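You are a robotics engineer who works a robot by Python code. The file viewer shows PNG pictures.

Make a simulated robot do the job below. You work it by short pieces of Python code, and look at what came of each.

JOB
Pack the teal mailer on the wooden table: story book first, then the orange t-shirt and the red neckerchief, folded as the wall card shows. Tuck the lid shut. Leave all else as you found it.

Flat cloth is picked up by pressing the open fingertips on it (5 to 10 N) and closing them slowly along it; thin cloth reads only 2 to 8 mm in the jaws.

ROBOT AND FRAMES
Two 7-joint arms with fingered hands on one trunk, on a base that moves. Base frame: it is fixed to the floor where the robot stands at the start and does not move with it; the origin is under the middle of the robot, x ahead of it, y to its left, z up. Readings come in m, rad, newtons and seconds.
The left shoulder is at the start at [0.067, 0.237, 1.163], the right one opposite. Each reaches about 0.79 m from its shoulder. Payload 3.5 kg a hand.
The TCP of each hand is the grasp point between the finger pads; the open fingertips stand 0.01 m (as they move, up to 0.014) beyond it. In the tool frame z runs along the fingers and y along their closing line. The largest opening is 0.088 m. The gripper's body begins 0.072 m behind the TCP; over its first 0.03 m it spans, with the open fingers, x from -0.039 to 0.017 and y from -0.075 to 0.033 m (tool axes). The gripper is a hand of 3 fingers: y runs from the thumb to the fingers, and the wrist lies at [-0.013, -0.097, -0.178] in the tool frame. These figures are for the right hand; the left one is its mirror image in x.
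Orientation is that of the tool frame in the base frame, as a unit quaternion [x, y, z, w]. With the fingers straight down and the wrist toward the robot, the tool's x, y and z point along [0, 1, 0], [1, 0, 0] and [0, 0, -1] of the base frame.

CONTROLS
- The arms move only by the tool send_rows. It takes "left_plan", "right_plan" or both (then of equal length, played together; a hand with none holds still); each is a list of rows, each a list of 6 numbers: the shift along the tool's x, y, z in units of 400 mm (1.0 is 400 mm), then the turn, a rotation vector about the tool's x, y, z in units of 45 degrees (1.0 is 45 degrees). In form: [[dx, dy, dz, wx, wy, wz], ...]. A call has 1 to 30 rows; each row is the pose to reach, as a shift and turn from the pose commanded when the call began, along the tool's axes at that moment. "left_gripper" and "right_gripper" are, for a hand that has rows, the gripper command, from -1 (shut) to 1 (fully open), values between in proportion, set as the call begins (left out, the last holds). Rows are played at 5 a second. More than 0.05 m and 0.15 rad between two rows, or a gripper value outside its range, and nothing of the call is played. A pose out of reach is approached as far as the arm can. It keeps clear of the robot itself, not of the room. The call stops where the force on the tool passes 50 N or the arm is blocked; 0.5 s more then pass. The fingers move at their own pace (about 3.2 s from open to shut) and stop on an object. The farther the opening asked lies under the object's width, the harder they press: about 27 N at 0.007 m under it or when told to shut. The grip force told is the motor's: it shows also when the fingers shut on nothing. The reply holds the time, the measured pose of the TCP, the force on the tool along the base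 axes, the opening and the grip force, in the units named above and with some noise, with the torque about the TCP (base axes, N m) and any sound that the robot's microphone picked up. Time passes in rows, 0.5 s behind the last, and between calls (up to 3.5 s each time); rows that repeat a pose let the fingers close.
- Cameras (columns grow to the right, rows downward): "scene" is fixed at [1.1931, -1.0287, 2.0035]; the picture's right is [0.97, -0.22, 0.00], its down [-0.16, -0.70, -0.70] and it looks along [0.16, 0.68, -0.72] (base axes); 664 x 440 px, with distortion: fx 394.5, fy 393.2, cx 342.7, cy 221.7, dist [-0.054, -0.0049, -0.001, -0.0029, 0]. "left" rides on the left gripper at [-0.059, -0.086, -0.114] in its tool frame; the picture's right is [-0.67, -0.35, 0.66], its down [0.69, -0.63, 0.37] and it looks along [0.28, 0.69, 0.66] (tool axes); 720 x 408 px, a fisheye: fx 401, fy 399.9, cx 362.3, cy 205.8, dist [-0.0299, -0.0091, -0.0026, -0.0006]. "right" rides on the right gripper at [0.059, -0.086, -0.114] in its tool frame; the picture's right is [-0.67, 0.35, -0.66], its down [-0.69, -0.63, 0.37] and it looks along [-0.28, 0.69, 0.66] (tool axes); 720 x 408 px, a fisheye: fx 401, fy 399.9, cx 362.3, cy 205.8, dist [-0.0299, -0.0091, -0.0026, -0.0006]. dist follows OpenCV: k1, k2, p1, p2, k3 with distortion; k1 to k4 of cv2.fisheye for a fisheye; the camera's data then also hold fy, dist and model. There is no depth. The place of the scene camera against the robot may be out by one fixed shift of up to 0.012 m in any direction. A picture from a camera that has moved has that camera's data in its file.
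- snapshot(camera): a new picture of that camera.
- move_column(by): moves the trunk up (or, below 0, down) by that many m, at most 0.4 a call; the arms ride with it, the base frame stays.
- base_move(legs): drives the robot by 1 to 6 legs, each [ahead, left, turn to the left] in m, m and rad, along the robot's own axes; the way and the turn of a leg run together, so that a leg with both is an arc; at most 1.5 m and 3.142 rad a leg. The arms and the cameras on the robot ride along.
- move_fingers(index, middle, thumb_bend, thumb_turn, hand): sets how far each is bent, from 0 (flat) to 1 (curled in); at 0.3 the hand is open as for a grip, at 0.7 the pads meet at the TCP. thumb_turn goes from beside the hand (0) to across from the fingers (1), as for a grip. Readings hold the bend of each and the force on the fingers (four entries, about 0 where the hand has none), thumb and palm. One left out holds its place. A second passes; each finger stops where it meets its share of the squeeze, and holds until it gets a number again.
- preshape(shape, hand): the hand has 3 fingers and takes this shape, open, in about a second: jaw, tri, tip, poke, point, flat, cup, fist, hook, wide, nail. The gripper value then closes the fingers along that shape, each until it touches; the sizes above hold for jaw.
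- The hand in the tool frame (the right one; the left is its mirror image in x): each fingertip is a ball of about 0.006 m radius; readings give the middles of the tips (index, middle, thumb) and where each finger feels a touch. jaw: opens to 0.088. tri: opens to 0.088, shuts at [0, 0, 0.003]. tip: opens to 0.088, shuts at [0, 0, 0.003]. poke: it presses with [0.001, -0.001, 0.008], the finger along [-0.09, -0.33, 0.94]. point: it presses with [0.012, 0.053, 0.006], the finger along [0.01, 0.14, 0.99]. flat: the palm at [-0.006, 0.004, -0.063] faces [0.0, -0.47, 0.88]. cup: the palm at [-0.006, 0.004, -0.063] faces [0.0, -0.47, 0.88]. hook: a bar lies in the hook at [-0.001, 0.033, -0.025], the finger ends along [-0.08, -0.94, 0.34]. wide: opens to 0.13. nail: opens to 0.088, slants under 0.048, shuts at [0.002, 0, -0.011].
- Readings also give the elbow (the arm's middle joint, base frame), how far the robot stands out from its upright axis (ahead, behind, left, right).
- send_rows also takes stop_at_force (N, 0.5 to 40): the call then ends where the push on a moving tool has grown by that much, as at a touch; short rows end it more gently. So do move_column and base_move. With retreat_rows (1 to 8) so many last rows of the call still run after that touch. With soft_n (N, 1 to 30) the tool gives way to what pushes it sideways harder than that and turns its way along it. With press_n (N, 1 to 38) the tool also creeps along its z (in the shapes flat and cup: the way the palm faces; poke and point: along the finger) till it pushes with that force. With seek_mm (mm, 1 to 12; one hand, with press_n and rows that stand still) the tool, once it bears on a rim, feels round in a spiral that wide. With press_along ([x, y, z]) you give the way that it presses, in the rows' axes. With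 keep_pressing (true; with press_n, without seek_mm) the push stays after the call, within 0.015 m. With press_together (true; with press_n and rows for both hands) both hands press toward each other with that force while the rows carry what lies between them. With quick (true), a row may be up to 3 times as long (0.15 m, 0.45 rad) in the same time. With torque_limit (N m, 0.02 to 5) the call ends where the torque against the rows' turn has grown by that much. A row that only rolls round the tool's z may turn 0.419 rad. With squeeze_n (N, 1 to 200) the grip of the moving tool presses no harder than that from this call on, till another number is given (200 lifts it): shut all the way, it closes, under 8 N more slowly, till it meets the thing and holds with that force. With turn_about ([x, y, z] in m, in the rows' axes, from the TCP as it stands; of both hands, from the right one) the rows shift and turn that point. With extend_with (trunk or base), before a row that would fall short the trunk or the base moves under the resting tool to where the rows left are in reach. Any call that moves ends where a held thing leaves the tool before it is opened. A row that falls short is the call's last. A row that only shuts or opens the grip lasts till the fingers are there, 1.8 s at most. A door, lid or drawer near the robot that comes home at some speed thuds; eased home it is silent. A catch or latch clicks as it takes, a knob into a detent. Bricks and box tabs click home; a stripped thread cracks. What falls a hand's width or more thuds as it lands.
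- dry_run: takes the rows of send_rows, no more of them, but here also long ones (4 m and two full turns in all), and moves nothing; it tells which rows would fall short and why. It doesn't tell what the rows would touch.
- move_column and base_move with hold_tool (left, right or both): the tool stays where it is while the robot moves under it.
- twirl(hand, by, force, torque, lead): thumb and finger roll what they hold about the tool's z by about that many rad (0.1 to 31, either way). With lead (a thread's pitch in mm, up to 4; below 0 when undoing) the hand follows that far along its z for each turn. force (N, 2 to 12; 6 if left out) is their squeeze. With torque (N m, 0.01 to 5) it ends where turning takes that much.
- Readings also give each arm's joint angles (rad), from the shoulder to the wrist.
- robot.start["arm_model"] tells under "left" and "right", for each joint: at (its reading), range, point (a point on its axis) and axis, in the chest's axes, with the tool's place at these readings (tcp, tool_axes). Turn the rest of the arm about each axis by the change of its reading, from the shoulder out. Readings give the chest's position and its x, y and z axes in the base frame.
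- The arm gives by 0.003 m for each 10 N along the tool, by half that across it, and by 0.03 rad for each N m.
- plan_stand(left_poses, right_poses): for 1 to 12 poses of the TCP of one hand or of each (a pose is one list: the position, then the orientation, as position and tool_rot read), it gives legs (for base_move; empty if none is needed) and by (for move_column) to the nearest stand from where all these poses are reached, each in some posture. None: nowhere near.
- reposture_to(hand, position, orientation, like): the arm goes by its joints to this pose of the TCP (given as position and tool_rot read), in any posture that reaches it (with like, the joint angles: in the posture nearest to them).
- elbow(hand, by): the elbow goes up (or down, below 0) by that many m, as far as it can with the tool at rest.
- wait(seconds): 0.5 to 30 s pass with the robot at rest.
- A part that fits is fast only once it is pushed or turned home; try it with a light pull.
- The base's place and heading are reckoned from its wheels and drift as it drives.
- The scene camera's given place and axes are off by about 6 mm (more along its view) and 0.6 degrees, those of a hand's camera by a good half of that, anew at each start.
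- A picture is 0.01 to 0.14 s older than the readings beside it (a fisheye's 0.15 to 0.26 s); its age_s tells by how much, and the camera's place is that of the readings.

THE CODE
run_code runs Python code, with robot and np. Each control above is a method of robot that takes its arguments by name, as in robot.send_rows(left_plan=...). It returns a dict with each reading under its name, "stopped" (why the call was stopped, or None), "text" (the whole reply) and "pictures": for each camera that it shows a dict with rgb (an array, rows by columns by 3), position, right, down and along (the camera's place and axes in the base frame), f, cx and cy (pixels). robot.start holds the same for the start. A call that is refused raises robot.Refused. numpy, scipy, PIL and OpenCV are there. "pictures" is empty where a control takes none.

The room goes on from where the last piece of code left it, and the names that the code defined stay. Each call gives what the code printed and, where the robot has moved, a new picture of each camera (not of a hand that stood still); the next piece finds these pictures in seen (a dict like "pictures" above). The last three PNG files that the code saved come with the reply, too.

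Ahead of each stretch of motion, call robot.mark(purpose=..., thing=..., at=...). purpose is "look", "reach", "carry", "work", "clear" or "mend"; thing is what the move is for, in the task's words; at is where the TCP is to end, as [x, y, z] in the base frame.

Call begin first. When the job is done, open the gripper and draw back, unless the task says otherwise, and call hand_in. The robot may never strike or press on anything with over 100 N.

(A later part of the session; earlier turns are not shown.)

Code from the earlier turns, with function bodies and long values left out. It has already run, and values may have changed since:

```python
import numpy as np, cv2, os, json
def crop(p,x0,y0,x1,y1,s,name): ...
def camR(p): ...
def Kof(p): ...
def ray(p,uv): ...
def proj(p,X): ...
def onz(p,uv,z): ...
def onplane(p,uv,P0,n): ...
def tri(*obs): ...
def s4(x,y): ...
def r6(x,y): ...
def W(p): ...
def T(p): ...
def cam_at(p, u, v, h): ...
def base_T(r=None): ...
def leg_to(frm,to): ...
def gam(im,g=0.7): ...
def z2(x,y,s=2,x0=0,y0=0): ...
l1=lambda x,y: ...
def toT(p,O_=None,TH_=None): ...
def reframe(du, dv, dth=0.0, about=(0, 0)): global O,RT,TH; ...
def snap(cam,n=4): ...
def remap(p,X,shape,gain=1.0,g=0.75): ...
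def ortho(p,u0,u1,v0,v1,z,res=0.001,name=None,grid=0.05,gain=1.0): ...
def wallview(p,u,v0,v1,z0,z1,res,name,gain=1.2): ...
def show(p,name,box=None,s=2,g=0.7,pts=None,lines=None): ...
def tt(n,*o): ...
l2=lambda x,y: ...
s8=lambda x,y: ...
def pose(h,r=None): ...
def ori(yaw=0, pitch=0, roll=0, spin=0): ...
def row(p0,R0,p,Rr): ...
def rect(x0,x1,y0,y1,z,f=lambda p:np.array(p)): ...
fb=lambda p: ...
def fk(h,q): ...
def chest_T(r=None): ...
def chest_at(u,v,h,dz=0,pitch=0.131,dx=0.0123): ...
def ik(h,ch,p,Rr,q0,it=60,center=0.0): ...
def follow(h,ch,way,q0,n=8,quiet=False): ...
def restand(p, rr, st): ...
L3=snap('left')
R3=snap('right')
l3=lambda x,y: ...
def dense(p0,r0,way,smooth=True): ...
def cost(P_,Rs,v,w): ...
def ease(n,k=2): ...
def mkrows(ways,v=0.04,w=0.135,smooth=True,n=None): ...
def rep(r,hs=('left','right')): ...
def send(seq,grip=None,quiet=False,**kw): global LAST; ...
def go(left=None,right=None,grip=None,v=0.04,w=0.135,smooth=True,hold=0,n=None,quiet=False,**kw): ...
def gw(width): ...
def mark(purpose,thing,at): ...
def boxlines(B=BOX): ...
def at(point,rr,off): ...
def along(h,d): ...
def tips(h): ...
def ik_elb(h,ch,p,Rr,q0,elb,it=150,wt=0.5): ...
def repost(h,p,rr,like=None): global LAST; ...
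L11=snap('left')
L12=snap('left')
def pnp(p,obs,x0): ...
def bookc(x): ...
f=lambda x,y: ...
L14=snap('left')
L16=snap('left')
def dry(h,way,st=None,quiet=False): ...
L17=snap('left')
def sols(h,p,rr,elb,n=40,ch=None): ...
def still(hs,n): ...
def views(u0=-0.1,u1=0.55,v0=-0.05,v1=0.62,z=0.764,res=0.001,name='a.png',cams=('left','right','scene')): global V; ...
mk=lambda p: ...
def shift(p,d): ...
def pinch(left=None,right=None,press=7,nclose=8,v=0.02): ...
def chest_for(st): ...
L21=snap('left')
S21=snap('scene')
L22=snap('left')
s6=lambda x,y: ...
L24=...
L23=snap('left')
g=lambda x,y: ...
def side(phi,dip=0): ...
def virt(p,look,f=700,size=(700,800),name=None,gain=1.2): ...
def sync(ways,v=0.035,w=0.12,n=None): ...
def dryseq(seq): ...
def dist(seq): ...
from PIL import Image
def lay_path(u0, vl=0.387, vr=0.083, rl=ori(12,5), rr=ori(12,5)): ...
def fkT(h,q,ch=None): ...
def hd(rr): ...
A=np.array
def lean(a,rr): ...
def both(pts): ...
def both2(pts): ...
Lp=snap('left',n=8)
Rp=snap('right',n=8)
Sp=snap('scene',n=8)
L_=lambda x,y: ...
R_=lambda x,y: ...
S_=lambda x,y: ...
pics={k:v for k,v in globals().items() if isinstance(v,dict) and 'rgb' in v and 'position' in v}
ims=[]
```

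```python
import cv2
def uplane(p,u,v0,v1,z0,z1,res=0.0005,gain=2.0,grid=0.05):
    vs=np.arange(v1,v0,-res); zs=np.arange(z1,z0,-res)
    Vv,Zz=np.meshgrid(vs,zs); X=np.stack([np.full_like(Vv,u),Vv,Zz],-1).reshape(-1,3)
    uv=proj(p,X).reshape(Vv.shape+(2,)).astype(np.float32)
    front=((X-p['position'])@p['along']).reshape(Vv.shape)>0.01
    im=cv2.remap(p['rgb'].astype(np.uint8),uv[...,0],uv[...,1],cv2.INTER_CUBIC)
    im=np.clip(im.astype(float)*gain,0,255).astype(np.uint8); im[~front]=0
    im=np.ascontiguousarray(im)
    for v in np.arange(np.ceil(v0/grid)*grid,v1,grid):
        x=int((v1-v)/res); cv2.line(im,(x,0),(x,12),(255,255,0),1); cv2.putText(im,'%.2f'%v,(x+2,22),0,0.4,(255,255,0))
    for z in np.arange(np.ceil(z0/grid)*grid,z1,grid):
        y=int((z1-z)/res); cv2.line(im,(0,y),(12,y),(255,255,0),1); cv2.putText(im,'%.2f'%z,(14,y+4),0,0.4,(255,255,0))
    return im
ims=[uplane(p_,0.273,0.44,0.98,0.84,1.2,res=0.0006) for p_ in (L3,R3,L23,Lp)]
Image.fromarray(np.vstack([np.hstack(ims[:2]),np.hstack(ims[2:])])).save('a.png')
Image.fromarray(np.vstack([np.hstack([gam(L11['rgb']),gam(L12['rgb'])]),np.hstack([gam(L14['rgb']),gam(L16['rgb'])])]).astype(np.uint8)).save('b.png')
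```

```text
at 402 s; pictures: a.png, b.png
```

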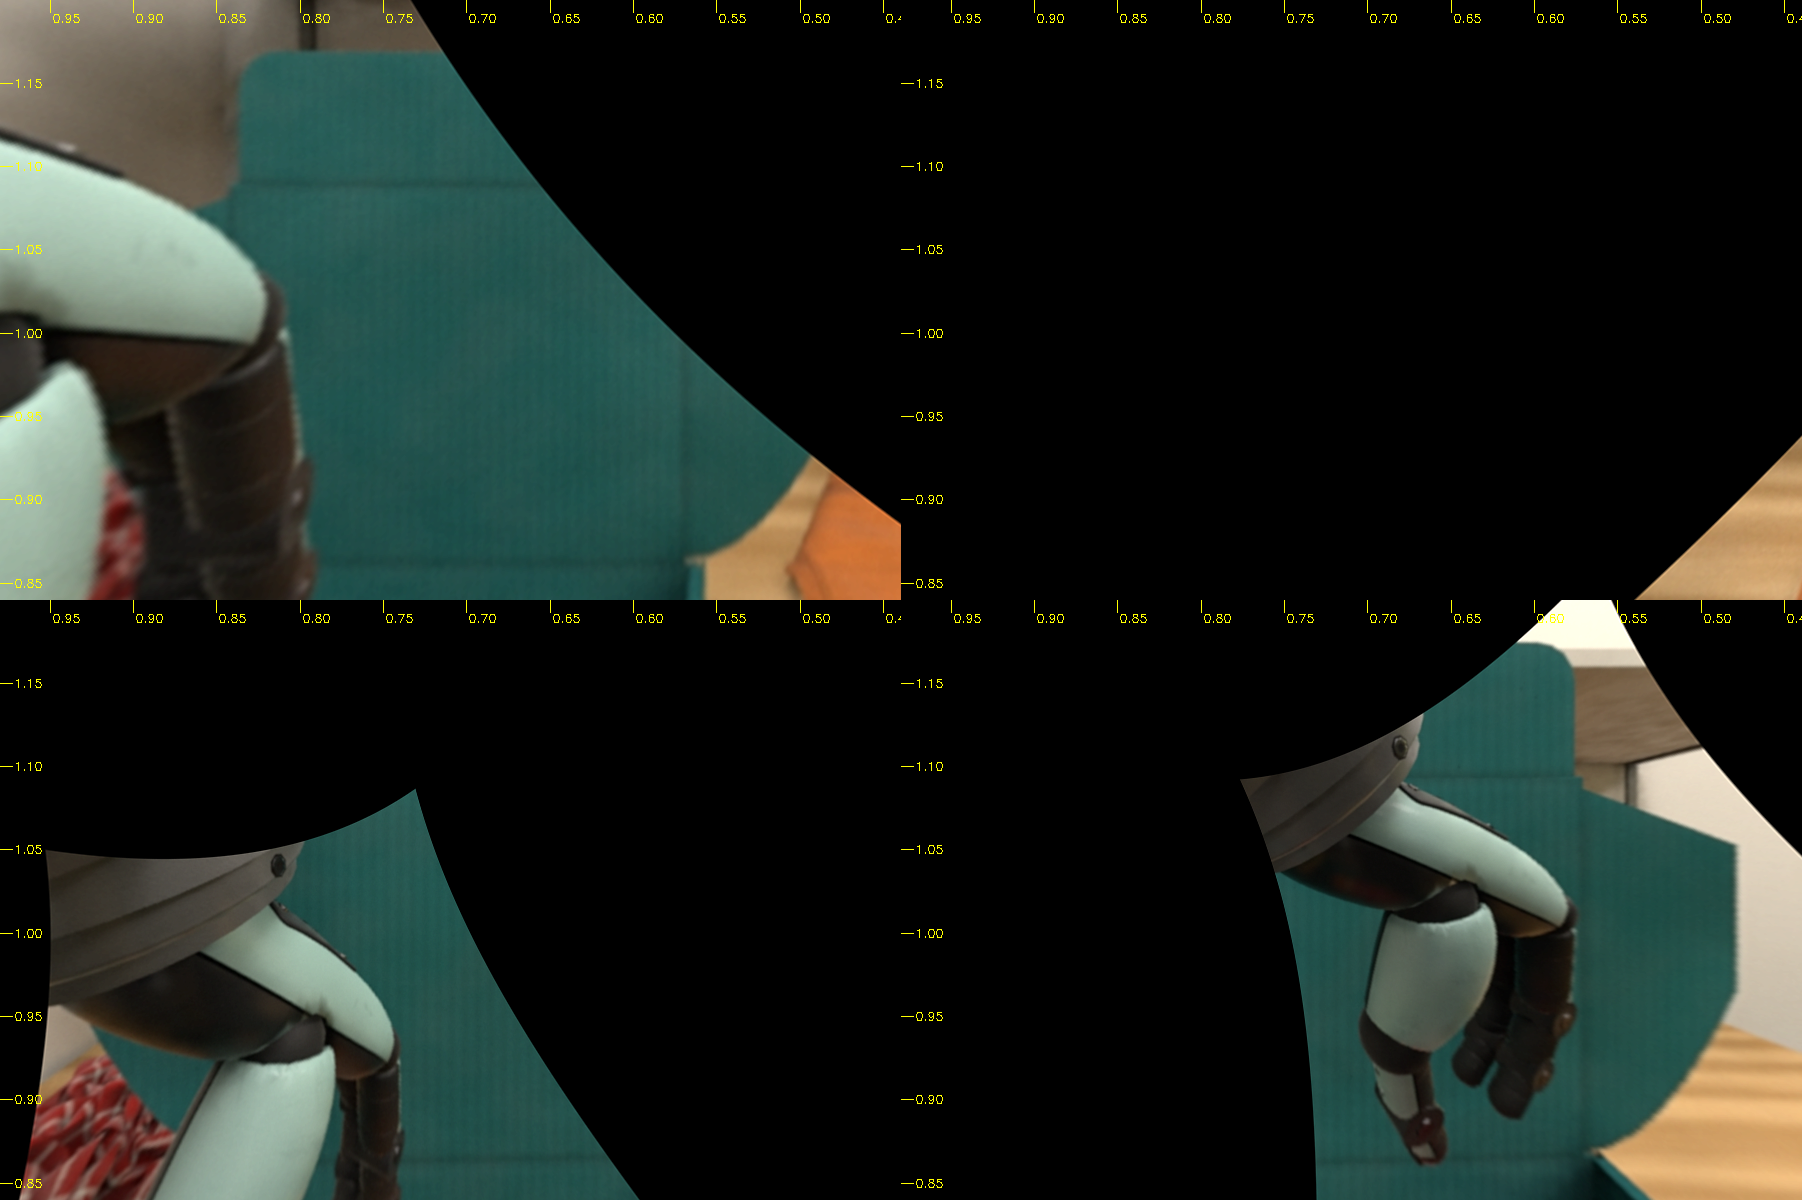

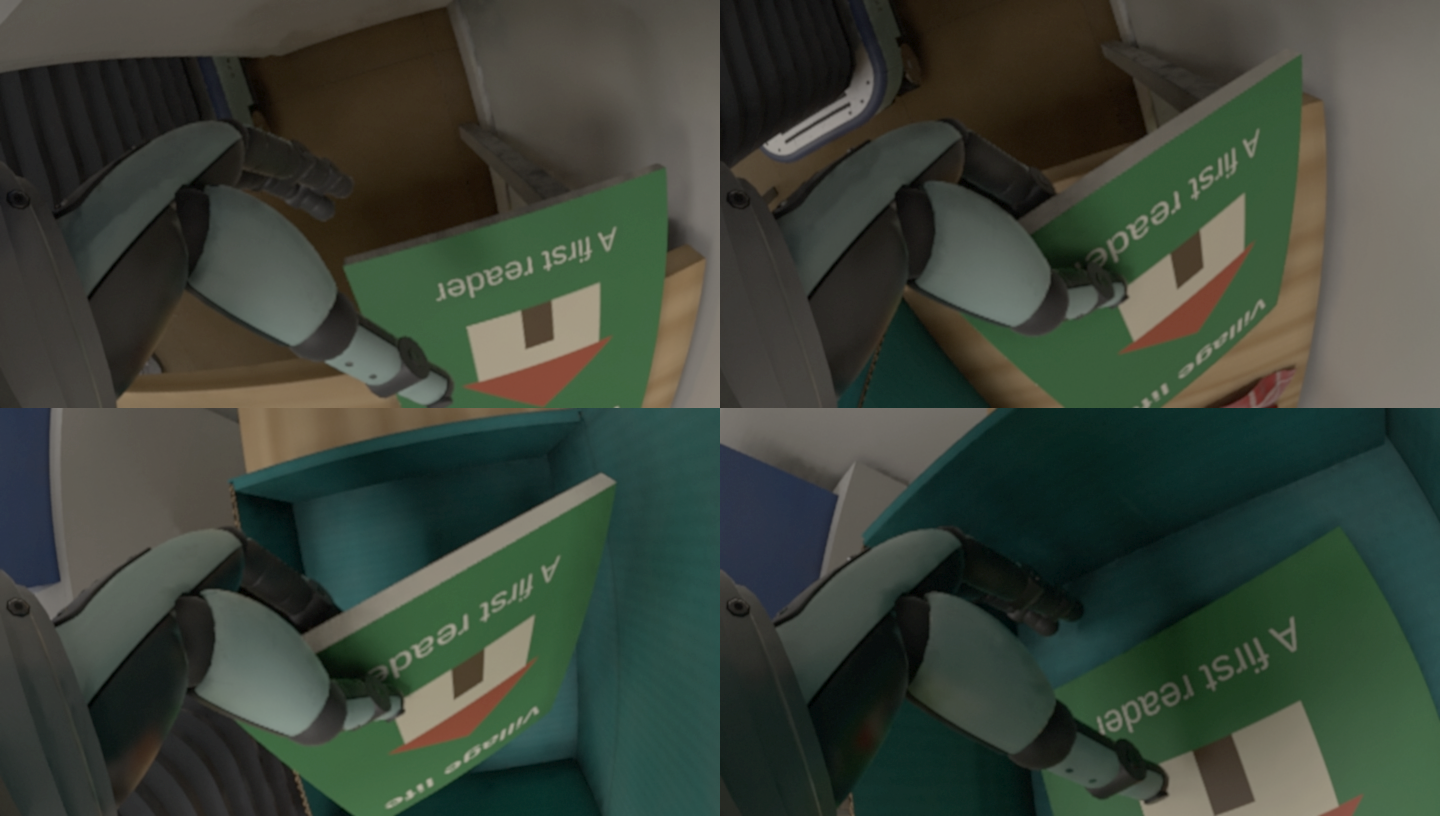

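```python
OLd=ori(12,0)
ways={'left':[(A([0.165,0.725,0.93]),ori(-25,0)),(A([0.152,0.732,0.87]),ori(6,0)),(A([0.152,0.732,0.828]),OLd)],
      'right':[(A([0.10,0.54,1.0]),ori(50,3)),(A([0.13,0.51,1.05]),ori(32,5)),(A([0.16,0.50,1.08]),ori(20,5))]}
seq=sync(ways,v=0.02,w=0.11)
print(len(seq['left']))
if dryseq(seq) is True:
    mark('mend','red neckerchief',A([0.152,0.732,0.80]))
    r=send(seq,grip={'left':gw(0.08),'right':1})
    L30=snap('left',n=6); R30=snap('right',n=6)
    ortho(L30,0.0,0.30,0.52,0.88,0.81,res=0.0005,name='b.png',gain=2.0)
    print(tips('left'))
```

```text
16
['every row is in reach']
left p [0.1529 0.7316 0.8273] z [-0. -0. -1.] F [-1.7  0.9  1.5] w 0.0804 g 0.0 ff [0.0, 0.0, 0.0, 0.0, 0.0, 0.0] elb [-0.21  0.82  1.05] q [-0.01  0.32 -0.35  1.65  0.22 -1.17  1.02]
right p [0.1607 0.5008 1.0799] z [ 0.08  0.02 -1.  ] F [-2.3  0.1 -1.3] w 0.081 g 0.2 ff [0.0, 0.1, 0.0, 0.0, 0.1, 0.0] elb [0.06 0.16 1.27] q [ 1.21  0.6  -1.34  2.05  1.05 -1.65  1.9 ]
[[0.1981 0.7366 0.8229]
 [0.1967 0.7506 0.8247]
 [0.107  0.7215 0.8261]]
at 413 s; pictures: scene, right, left, b.png
```

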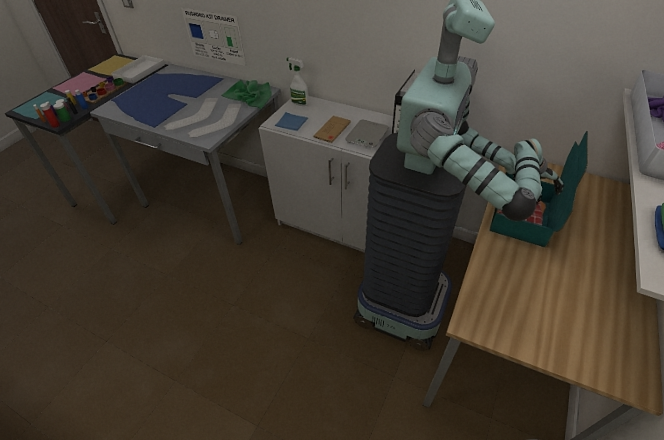

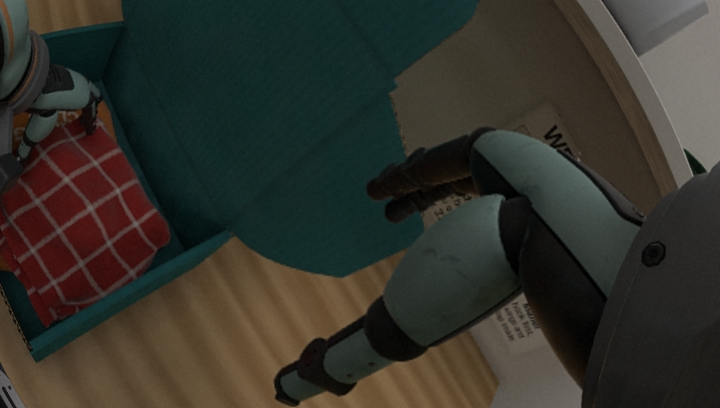

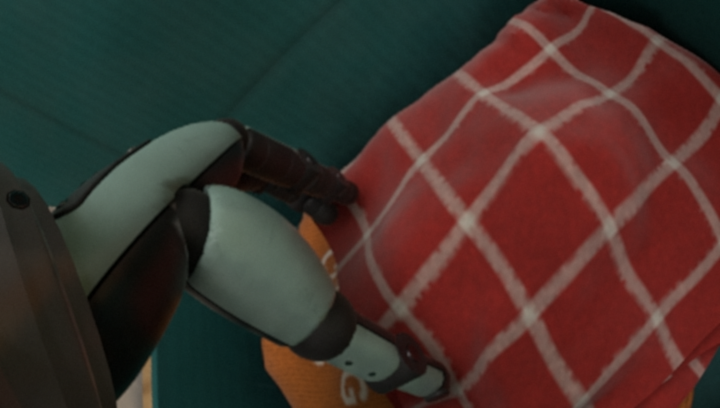

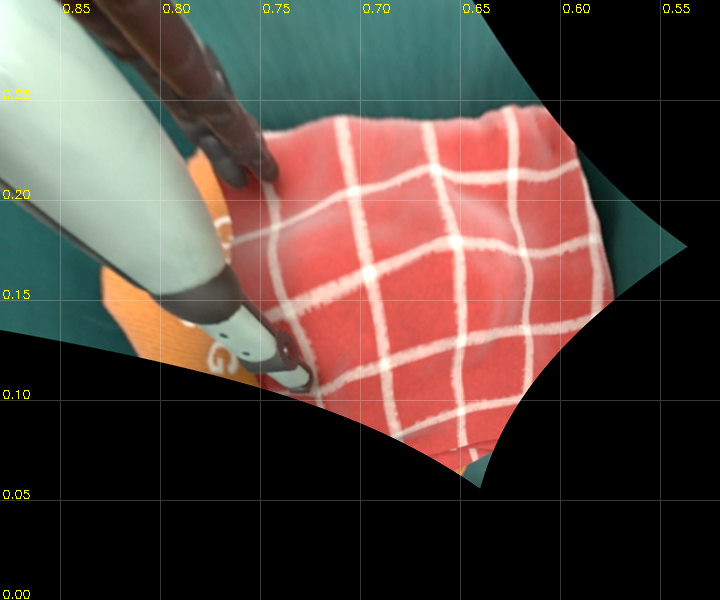

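```python
mark('mend','red neckerchief',A([0.152,0.75,0.795]))
go(left=[(A([0.152,0.731,0.805]),OLd)],v=0.012,quiet=True)
r=send(still(['left'],6),press_n=6)
L31=snap('left',n=4); R31=snap('right',n=6)
pl,ol=pose('left')
if r['left_contact_force'][2]>3:
    r=go(left=[(pl+A([0.001,0.018,0]),ol)],n=5,press_n=6)
L32=snap('left',n=4); R32=snap('right',n=6)
ims=[]
for p_ in (R30,R31,R32):
    ortho(p_,0.02,0.30,0.52,0.88,0.81,res=0.0006,name='t.png',gain=2.2); ims.append(np.array(Image.open('t.png'))[...,:3])
Image.fromarray(np.hstack(ims)).save('a.png')
ims=[]
for p_ in (L30,L31,L32):
    ortho(p_,0.02,0.30,0.52,0.88,0.81,res=0.0006,name='t.png',gain=2.0); ims.append(np.array(Image.open('t.png'))[...,:3])
Image.fromarray(np.hstack(ims)).save('t.png')
```

```text
left p [0.1513 0.731  0.8009] z [ 0.    0.01 -1.  ] F [ 1.3 -2.5  0.1] w 0.0804 g 0.1 ff [0.0, 0.1, 0.0, 0.0, 0.0, 0.1] elb [-0.21  0.81  1.05] q [ 0.    0.31 -0.38  1.55  0.14 -1.06  1.02]
at 428 s; pictures: scene, left, a.png, t.png
```

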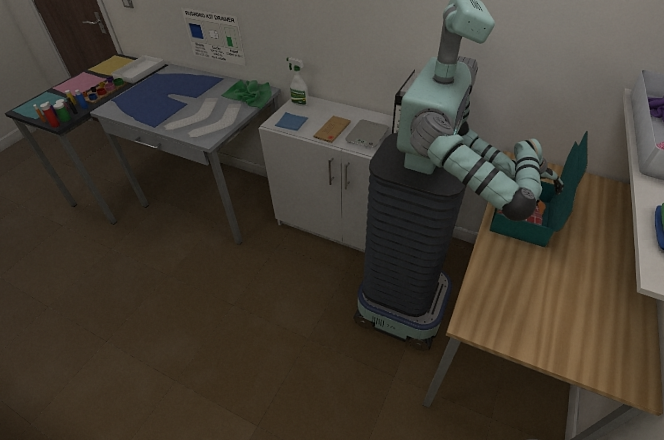

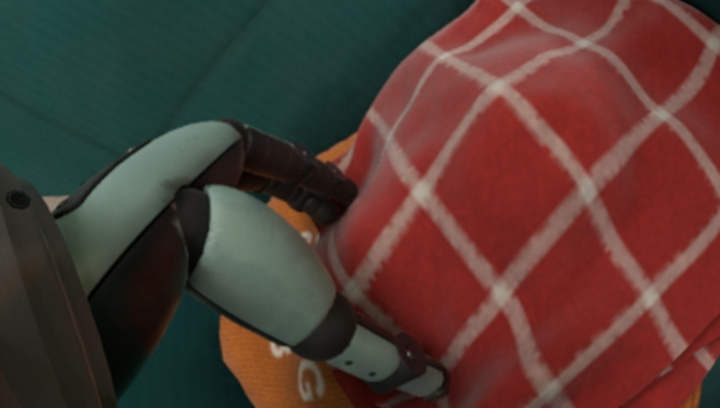

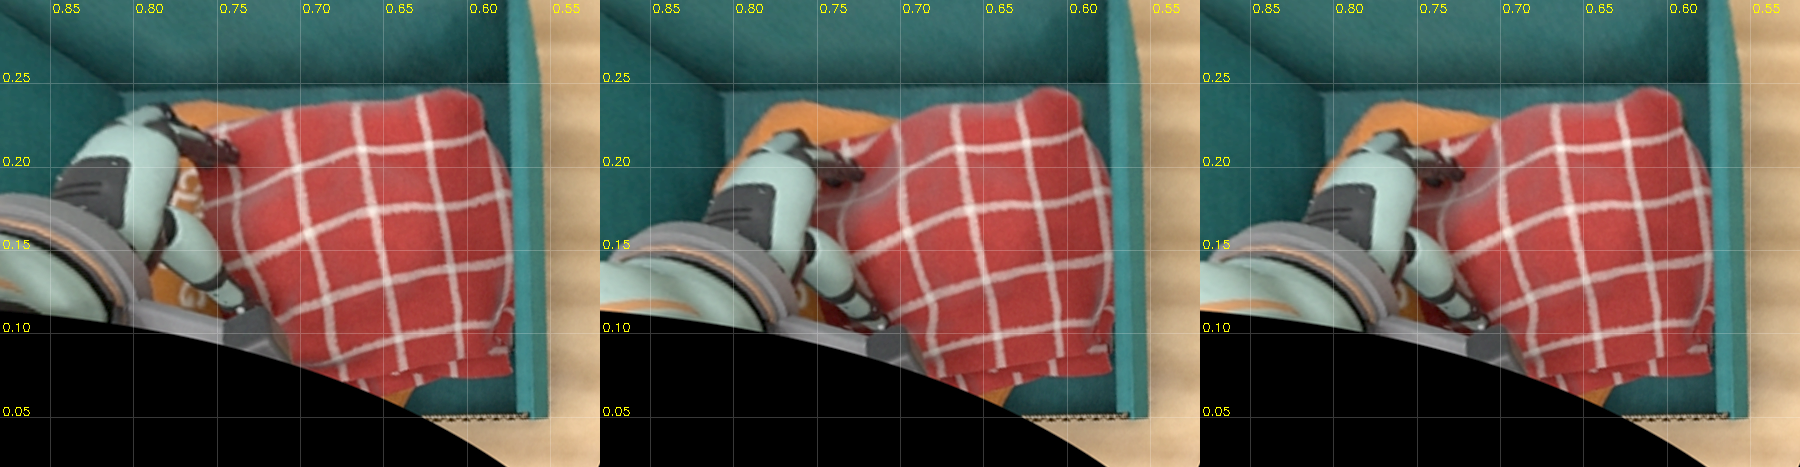

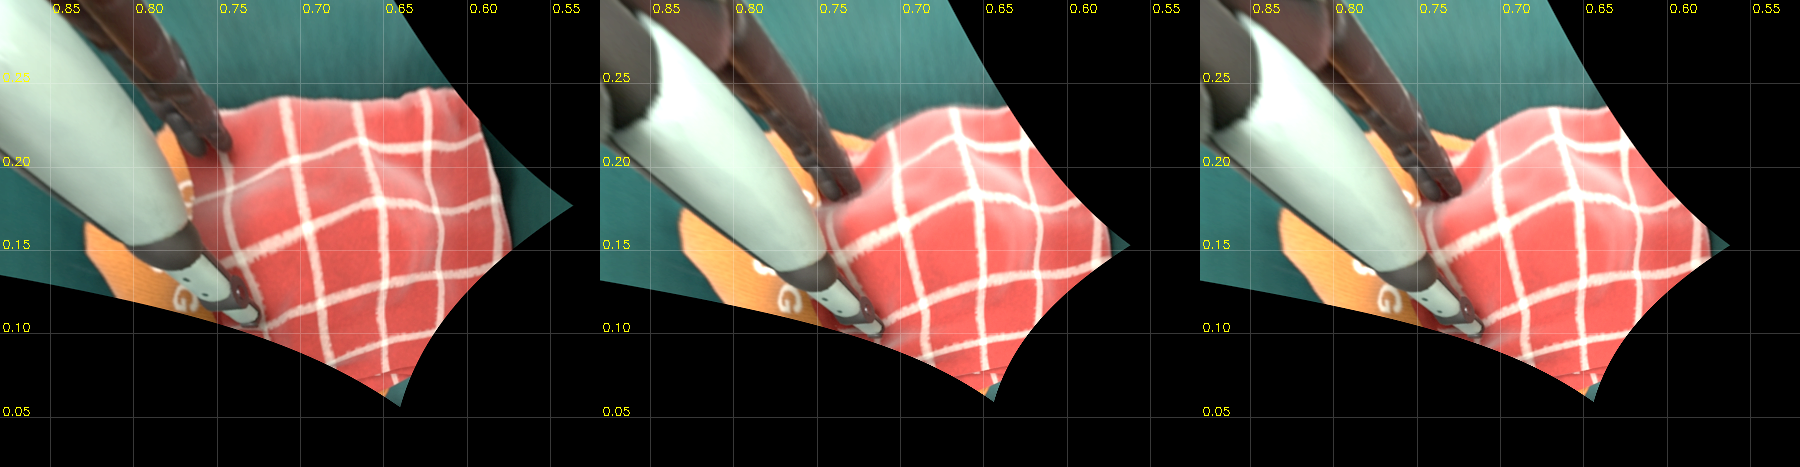

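```python
print(r['text'])
```

```text
time_s: 416.7
left_position: [2.1974, -0.0147, 0.8009]
left_tool_rot: [0.849, 0.528, 0.004, 0.0]
left_contact_force: [-0.5, -2.8, 0.1]
left_mean force: [-0.66, -1.05, 2.07]
left_ft_torque: [0.55, -0.18, 0.22]
left_width: 0.0804
left_finger_force: 0.1
left_shape: jaw
left_bend: [0.33, 0.33, 0.34, 0.98]
left_finger forces: [0.0, 0.1, 0.0, 0.0, 0.0, 0.1]
left_fingertips: [[-0.0047, 0.0453, 0.0042], [0.0092, 0.0469, 0.0024], [-0.0001, -0.0469, 0.0014]]
left_joint angles: [0.0, 0.309, -0.38, 1.553, 0.145, -1.065, 1.021]
left_elbow: [1.96, 0.273, 1.047]
right_position: [2.0631, -0.2017, 1.08]
right_tool_rot: [0.807, 0.589, 0.022, 0.035]
right_contact_force: [-1.8, 1.6, -1.3]
right_mean force: [-1.79, 1.6, -1.32]
right_ft_torque: [-0.26, -0.32, -0.05]
right_width: 0.081
right_finger_force: 0.1
right_shape: jaw
right_bend: [0.3, 0.3, 0.34, 0.97]
right_finger forces: [0.0, 0.0, 0.0, 0.1, 0.0, 0.1]
right_fingertips: [[0.0055, 0.0495, 0.0016], [-0.0084, 0.05, 0.0034], [0.0004, -0.0501, 0.0012]]
right_joint angles: [1.206, 0.604, -1.34, 2.053, 1.049, -1.648, 1.901]
right_elbow: [1.777, -0.4059, 1.271]
left joints allow a turn about the tool's z of: [1.047, -0.873]
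trunk travel left (down, up): [-0.41, 0.044]
robot x, y, heading: [1.7317, 0.0418, -0.661]
stands out: [0.47, 0.26, 0.39, 0.38]
chest position: [1.7134, 0.058, 1.336]
chest axes: [[0.7891, -0.6142, -0.0078], [0.6142, 0.7891, -0.0004], [0.0064, -0.0045, 1.0]]
at 428 s; pictures: none, as the robot has not moved
```

```python
mark('mend','red neckerchief',A([0.152,0.75,0.79]))
r=go(left=[(A([0.152,0.731,0.787]),OLd)],n=4,hold=2,stop_at_force=7)
print(r['stopped'], r.get('left_mean force'))
```

```text
STOPPED: stopped in row 5 (left hand): the force on the tool changed by as much as was asked; the commanded pose now lies on the row's line, as far along as the tool got
left p [0.1521 0.7313 0.793 ] z [ 0.01  0.   -1.  ] F [-1.6  0.3  3.8] w 0.0795 g 0.0 ff [0.1, 0.0, 0.0, 0.0, 0.1, 0.0] elb [-0.21  0.81  1.05] q [ 0.    0.31 -0.38  1.52  0.13 -1.02  1.02]
stopped in row 5 (left hand): the force on the tool changed by as much as was asked; the commanded pose now lies on the row's line, as far along as the tool got None
at 431 s; pictures: scene, left
```

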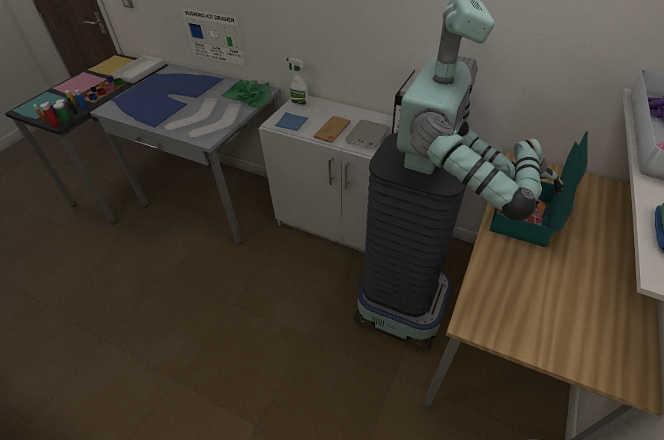

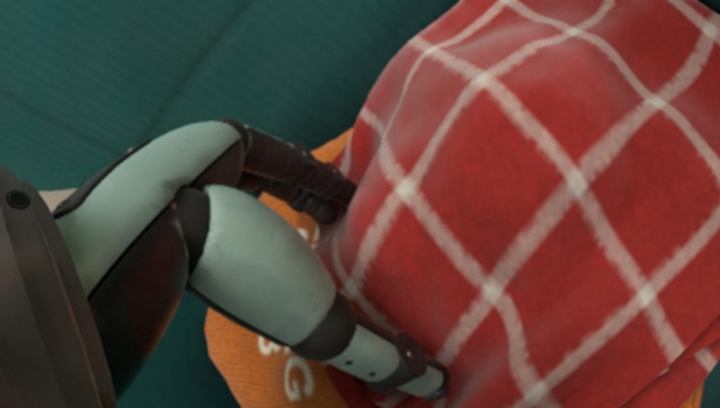

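```python
R31=snap('right',n=2)
r=go(left=[(A([0.1535,0.7495,0.792]),OLd)],n=6)
L32=snap('left',n=2); R32=snap('right',n=4)
ims=[]
for p_ in (R30,R31,R32):
    ortho(p_,0.02,0.30,0.52,0.88,0.81,res=0.0006,name='t.png',gain=2.2); ims.append(np.array(Image.open('t.png'))[...,:3])
Image.fromarray(np.hstack(ims)).save('t.png')
```

```text
left p [0.1537 0.7492 0.7922] z [-0.  0. -1.] F [-0.2  1.   4.6] w 0.0771 g 0.0 ff [0.0, 0.1, 0.0, 0.1, 0.0, 0.0] elb [-0.21  0.82  1.05] q [ 0.01  0.35 -0.37  1.51  0.18 -1.    0.99]
at 439 s; pictures: scene, left, t.png
```

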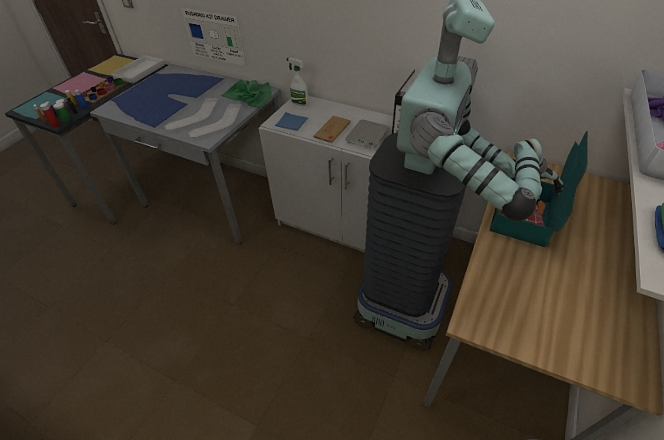

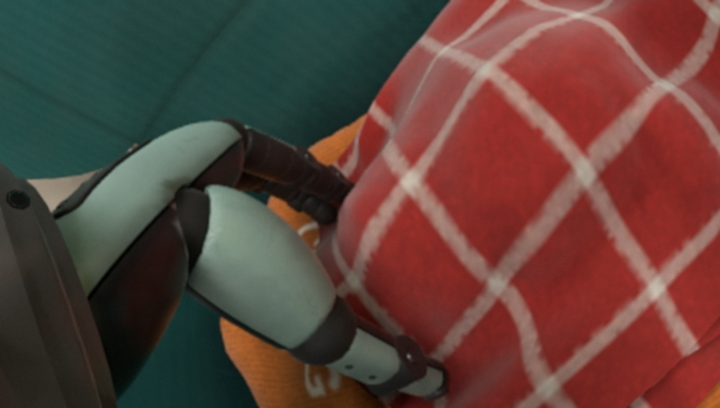

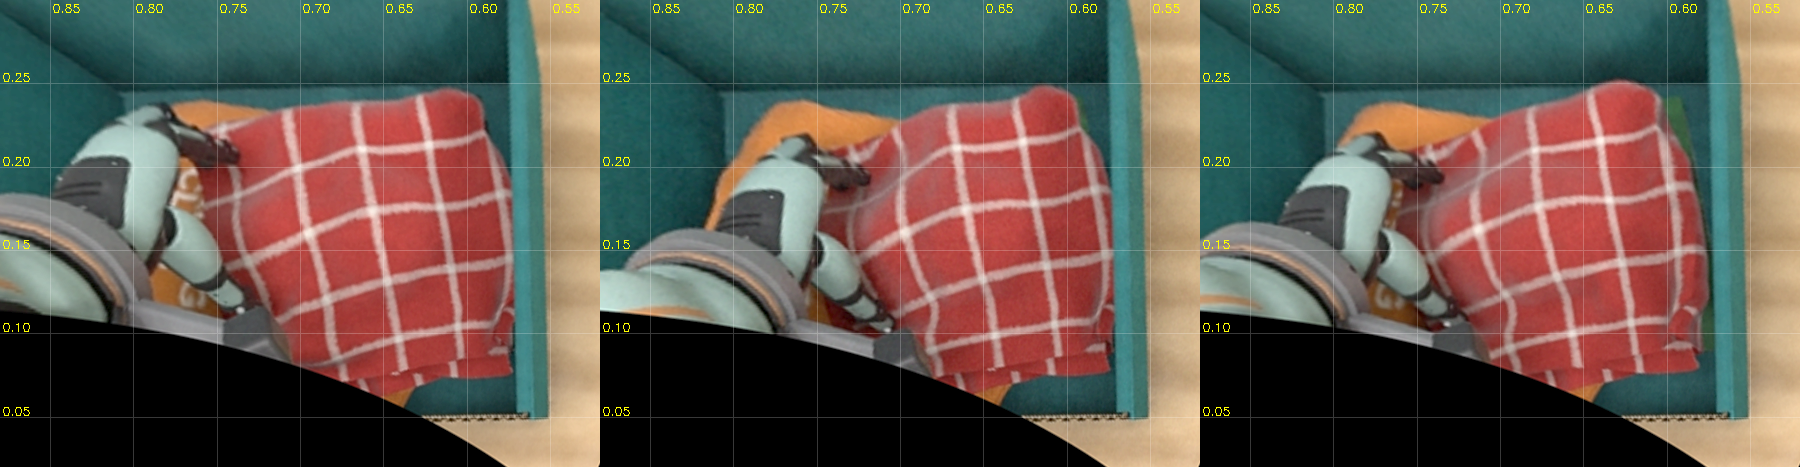

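```python
r=go(left=[(A([0.1535,0.759,0.792]),OLd)],n=3,quiet=True)
mark('clear','red neckerchief',A([0.16,0.77,0.93]))
way=[(A([0.1535,0.759,0.83]),OLd),(A([0.158,0.765,0.88]),ori(5,3)),(A([0.17,0.77,0.93]),ori(-5,8))]
if dry('left',way): r=go(left=way,v=0.02)
L33=snap('left',n=4); R33=snap('right',n=4)
ims=[]
for p_ in (L33,R33):
    ortho(p_,0.02,0.30,0.52,0.88,0.81,res=0.0005,name='t.png',gain=2.2); ims.append(np.array(Image.open('t.png'))[...,:3])
Image.fromarray(np.hstack(ims)).save('t.png')
```

```text
['every row is in reach']
left p [0.1699 0.7716 0.929 ] z [ 0.14 -0.02 -0.99] F [ 0.6  1.1 -1.4] w 0.0804 g 0.0 ff [0.0, 0.0, 0.0, 0.0, 0.1, 0.0] elb [-0.22  0.91  1.09] q [-0.02  0.65 -0.31  1.93  0.58 -1.09  0.76]
at 449 s; pictures: scene, left, t.png
```

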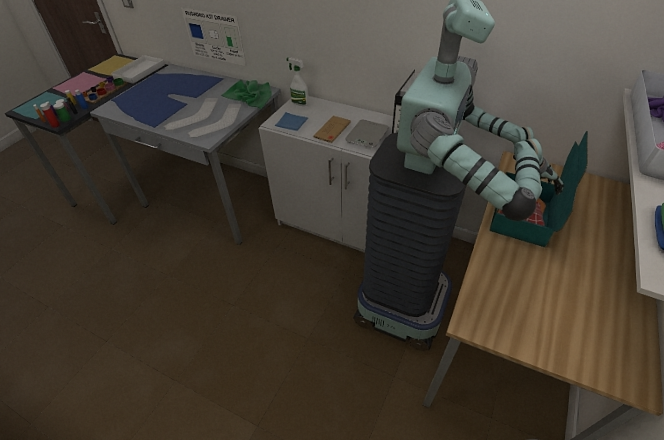

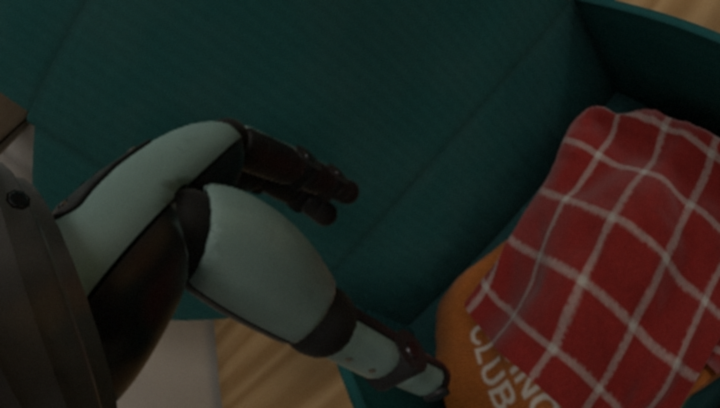

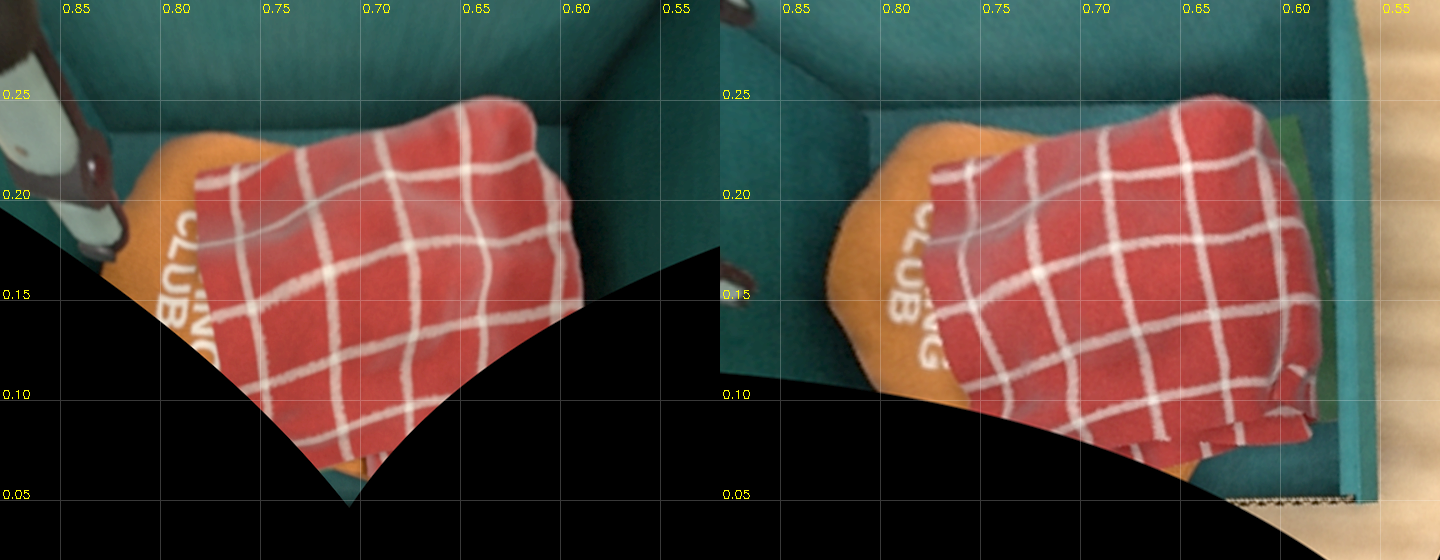

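```python
TIPR=np.array([[0.0055,0.0495,0.002],[-0.0084,0.05,0.003]])
def wingpose(h,phi,rr,C,z=1.027,r=0.06,gap=0.0):
    s=1 if h=='right' else -1
    f=np.radians(phi); e=A([-np.sin(f),-s*np.cos(f),0]); n=A([np.cos(f),-s*np.sin(f),0])
    T_=rr.apply(TIPR*A([s,1,1])); m=T_.mean(0)
    off=max(-(T_-m)@n)+0.008+gap
    mid=A([C[0],C[1],z])+r*e+off*n
    return (mid-m,rr)
CR=(0.274,0.572); CL=(0.274,0.846)
ORw=ori(15,5)
p0,_=wingpose('right',0,ORw,CR,gap=0.012,r=0.068); print(p0)
OLb=lean(25,ori(-78,0))
tl=OLb.apply(A([[-0.0047,0.0453,0.0042],[0.0092,0.0469,0.0024],[0,-0.0469,0.0014]])); print(tl)
pb=A([0.271-0.006-tl[:,0].max(),0.795,1.04]); print(pb)
ways={'left':[(A([0.19,0.785,0.985]),lean(12,ori(-42,3))),(pb-A([0.015,0,0.005]),OLb),(pb,OLb)],
      'right':[(p0+A([-0.02,-0.003,0.062]),ORw),(p0+A([0,0,0.045]),ORw),(p0,ORw)]}
seq=sync(ways,v=0.015,w=0.1)
print(len(seq['left']))
if dryseq(seq) is True:
    mark('reach','mailer lid and right wing',p0)
    r=send(seq)
    print(tips('right'),tips('left'))
```

```text
[0.2476 0.4925 1.0252]
[[ 0.0061 -0.0453 -0.0018]
 [ 0.018  -0.044   0.0057]
 [-0.0082  0.0459 -0.0054]]
[0.247 0.795 1.04 ]
18
['every row is in reach']
left p [0.247  0.7939 1.0398] z [ 0.42 -0.   -0.91] F [-2.4  1.7  1.4] w 0.0798 g 0.1 ff [0.1, 0.7, 0.0, 0.0, 0.0, 0.0] elb [-0.11  0.99  1.23] q [ 0.5   1.14 -0.61  1.63  1.97 -0.92 -1.06]
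right p [0.2479 0.4925 1.0257] z [ 0.08  0.02 -1.  ] F [-0.3 -1.1  2.2] w 0.081 g 0.0 ff [0.7, 0.0, 0.0, 0.0, 0.0, 0.0] elb [0.06 0.18 1.25] q [ 1.15  0.53 -1.35  1.67  0.9  -1.36  1.7 ]
[[0.2935 0.5087 1.0277]
 [0.2985 0.4973 1.0265]
 [0.1996 0.4801 1.0203]] [[0.2521 0.7479 1.0392]
 [0.2647 0.7511 1.0448]
 [0.2389 0.8398 1.0341]]
at 457 s; pictures: scene, right, left
```

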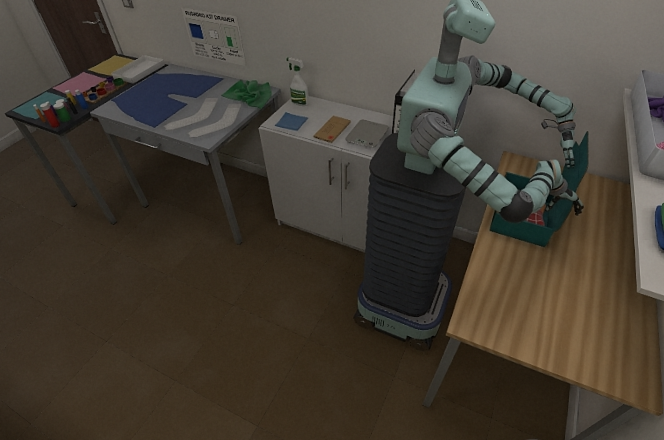

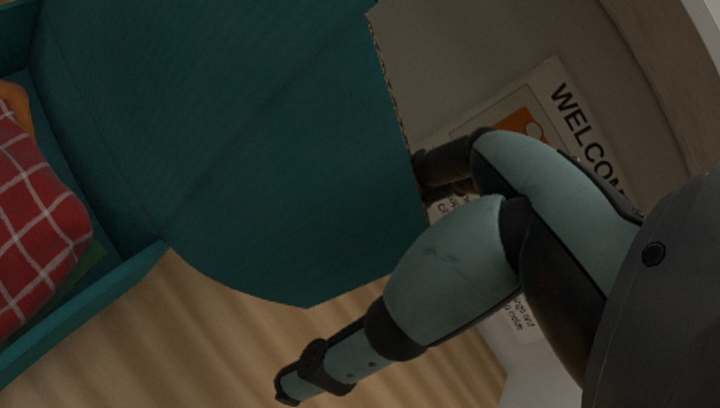

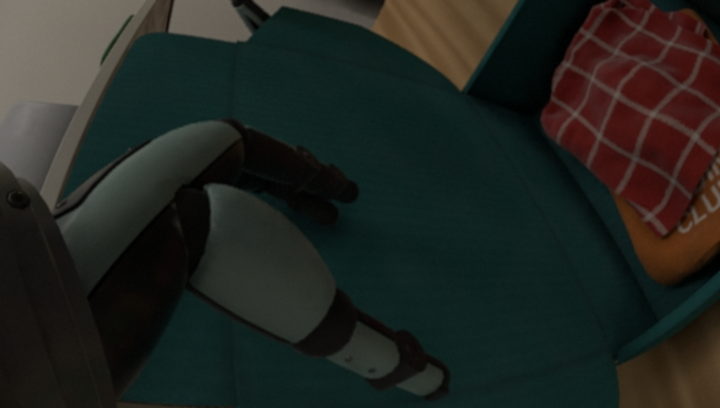

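```python
way=[wingpose('right',f,ORw,CR,r=0.066,gap=0.004) for f in (5,15,27,40,52)]
if dry('right',way):
    mark('work','mailer right wing',way[-1][0])
    r=go(right=way,v=0.01,hold=1)
    print(r['left_finger forces'],r['right_finger forces'],r.get('sound'))
    Lq=snap('left',n=2); show(Lq,'a.png',s=2,g=0.6)
```

```text
['every row is in reach']
right p [0.1849 0.5051 1.0253] z [ 0.09  0.02 -1.  ] F [ 2.8 -3.   1.6] w 0.0804 g 0.1 ff [1.9, 0.1, 0.0, 0.0, 0.1, 0.0] elb [0.05 0.18 1.23] q [ 1.09  0.52 -1.36  1.88  0.88 -1.6   1.9 ]
[0.0, 1.5, 0.0, 0.0, 0.1, 0.0] [1.9, 0.1, 0.0, 0.0, 0.1, 0.0] None
at 461 s; pictures: scene, right, a.png
```

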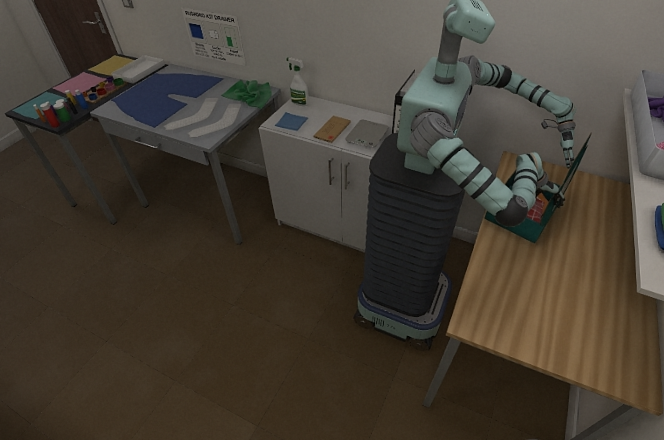

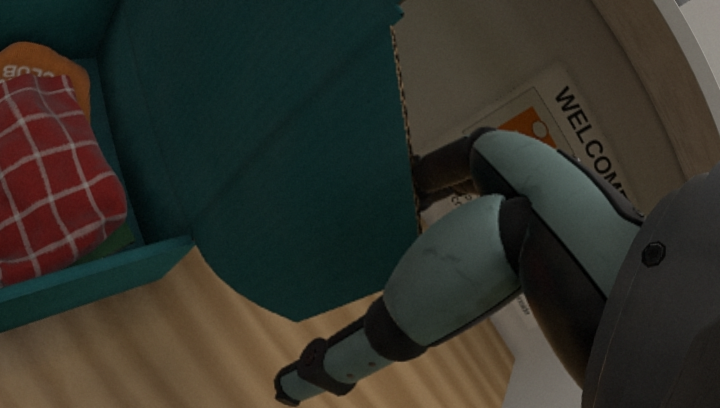

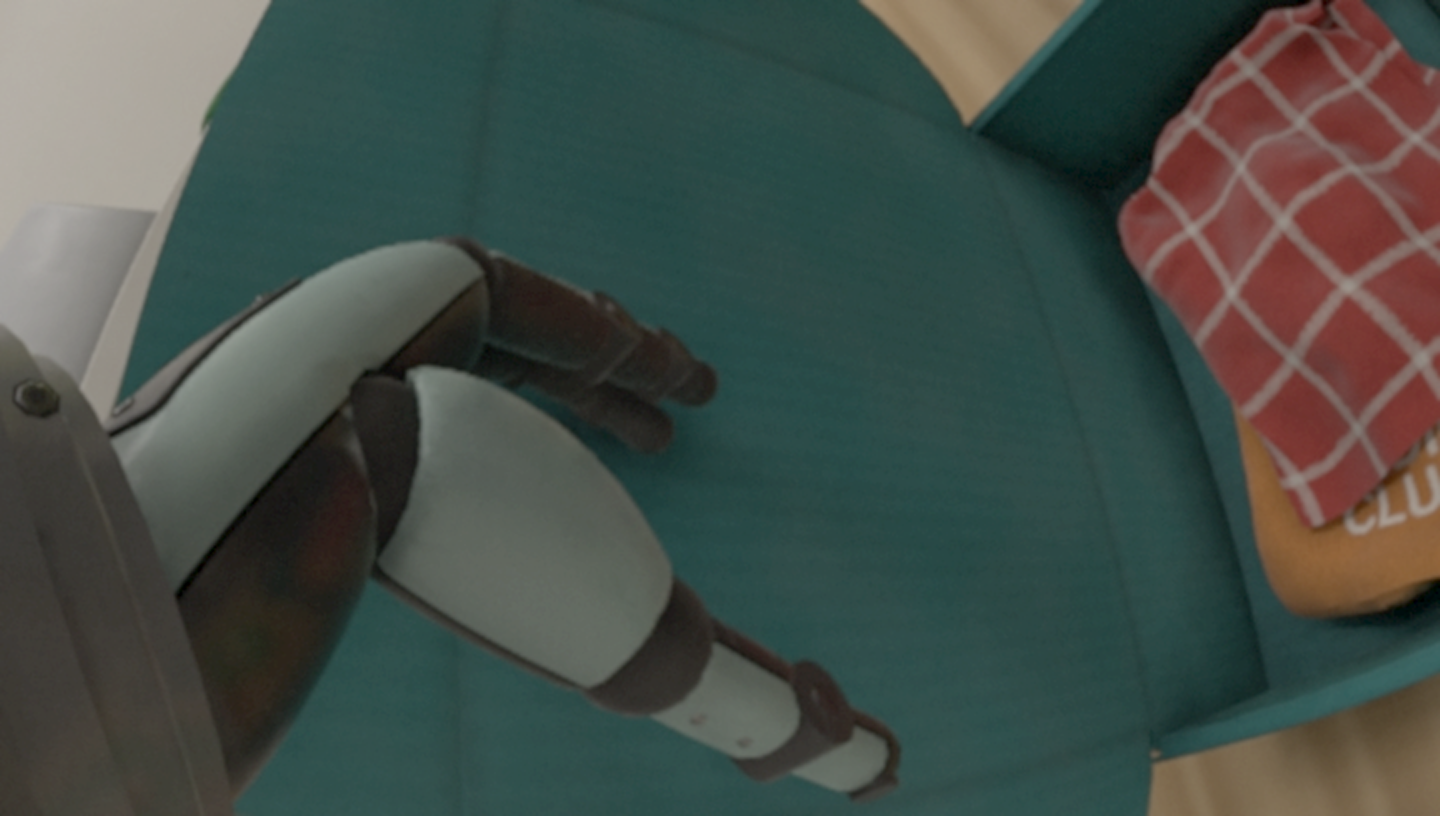

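```python
Lq=snap('left',n=4); Rq=snap('right',n=4); Sq=snap('scene',n=4)
show(Rq,'b.png',s=2,g=0.55)
show(Sq,'s.png',box=(470,110,610,260),s=7,g=0.6)
ims=[]
for p_ in (Lq,Rq,Sq):
    ortho(p_,-0.04,0.34,0.48,0.92,0.867,res=0.0007,name='t.png',gain=2.2); ims.append(np.array(Image.open('t.png'))[...,:3])
Image.fromarray(np.hstack(ims)).save('t.png')
```

```text
at 469 s; pictures: b.png, s.png, t.png
```

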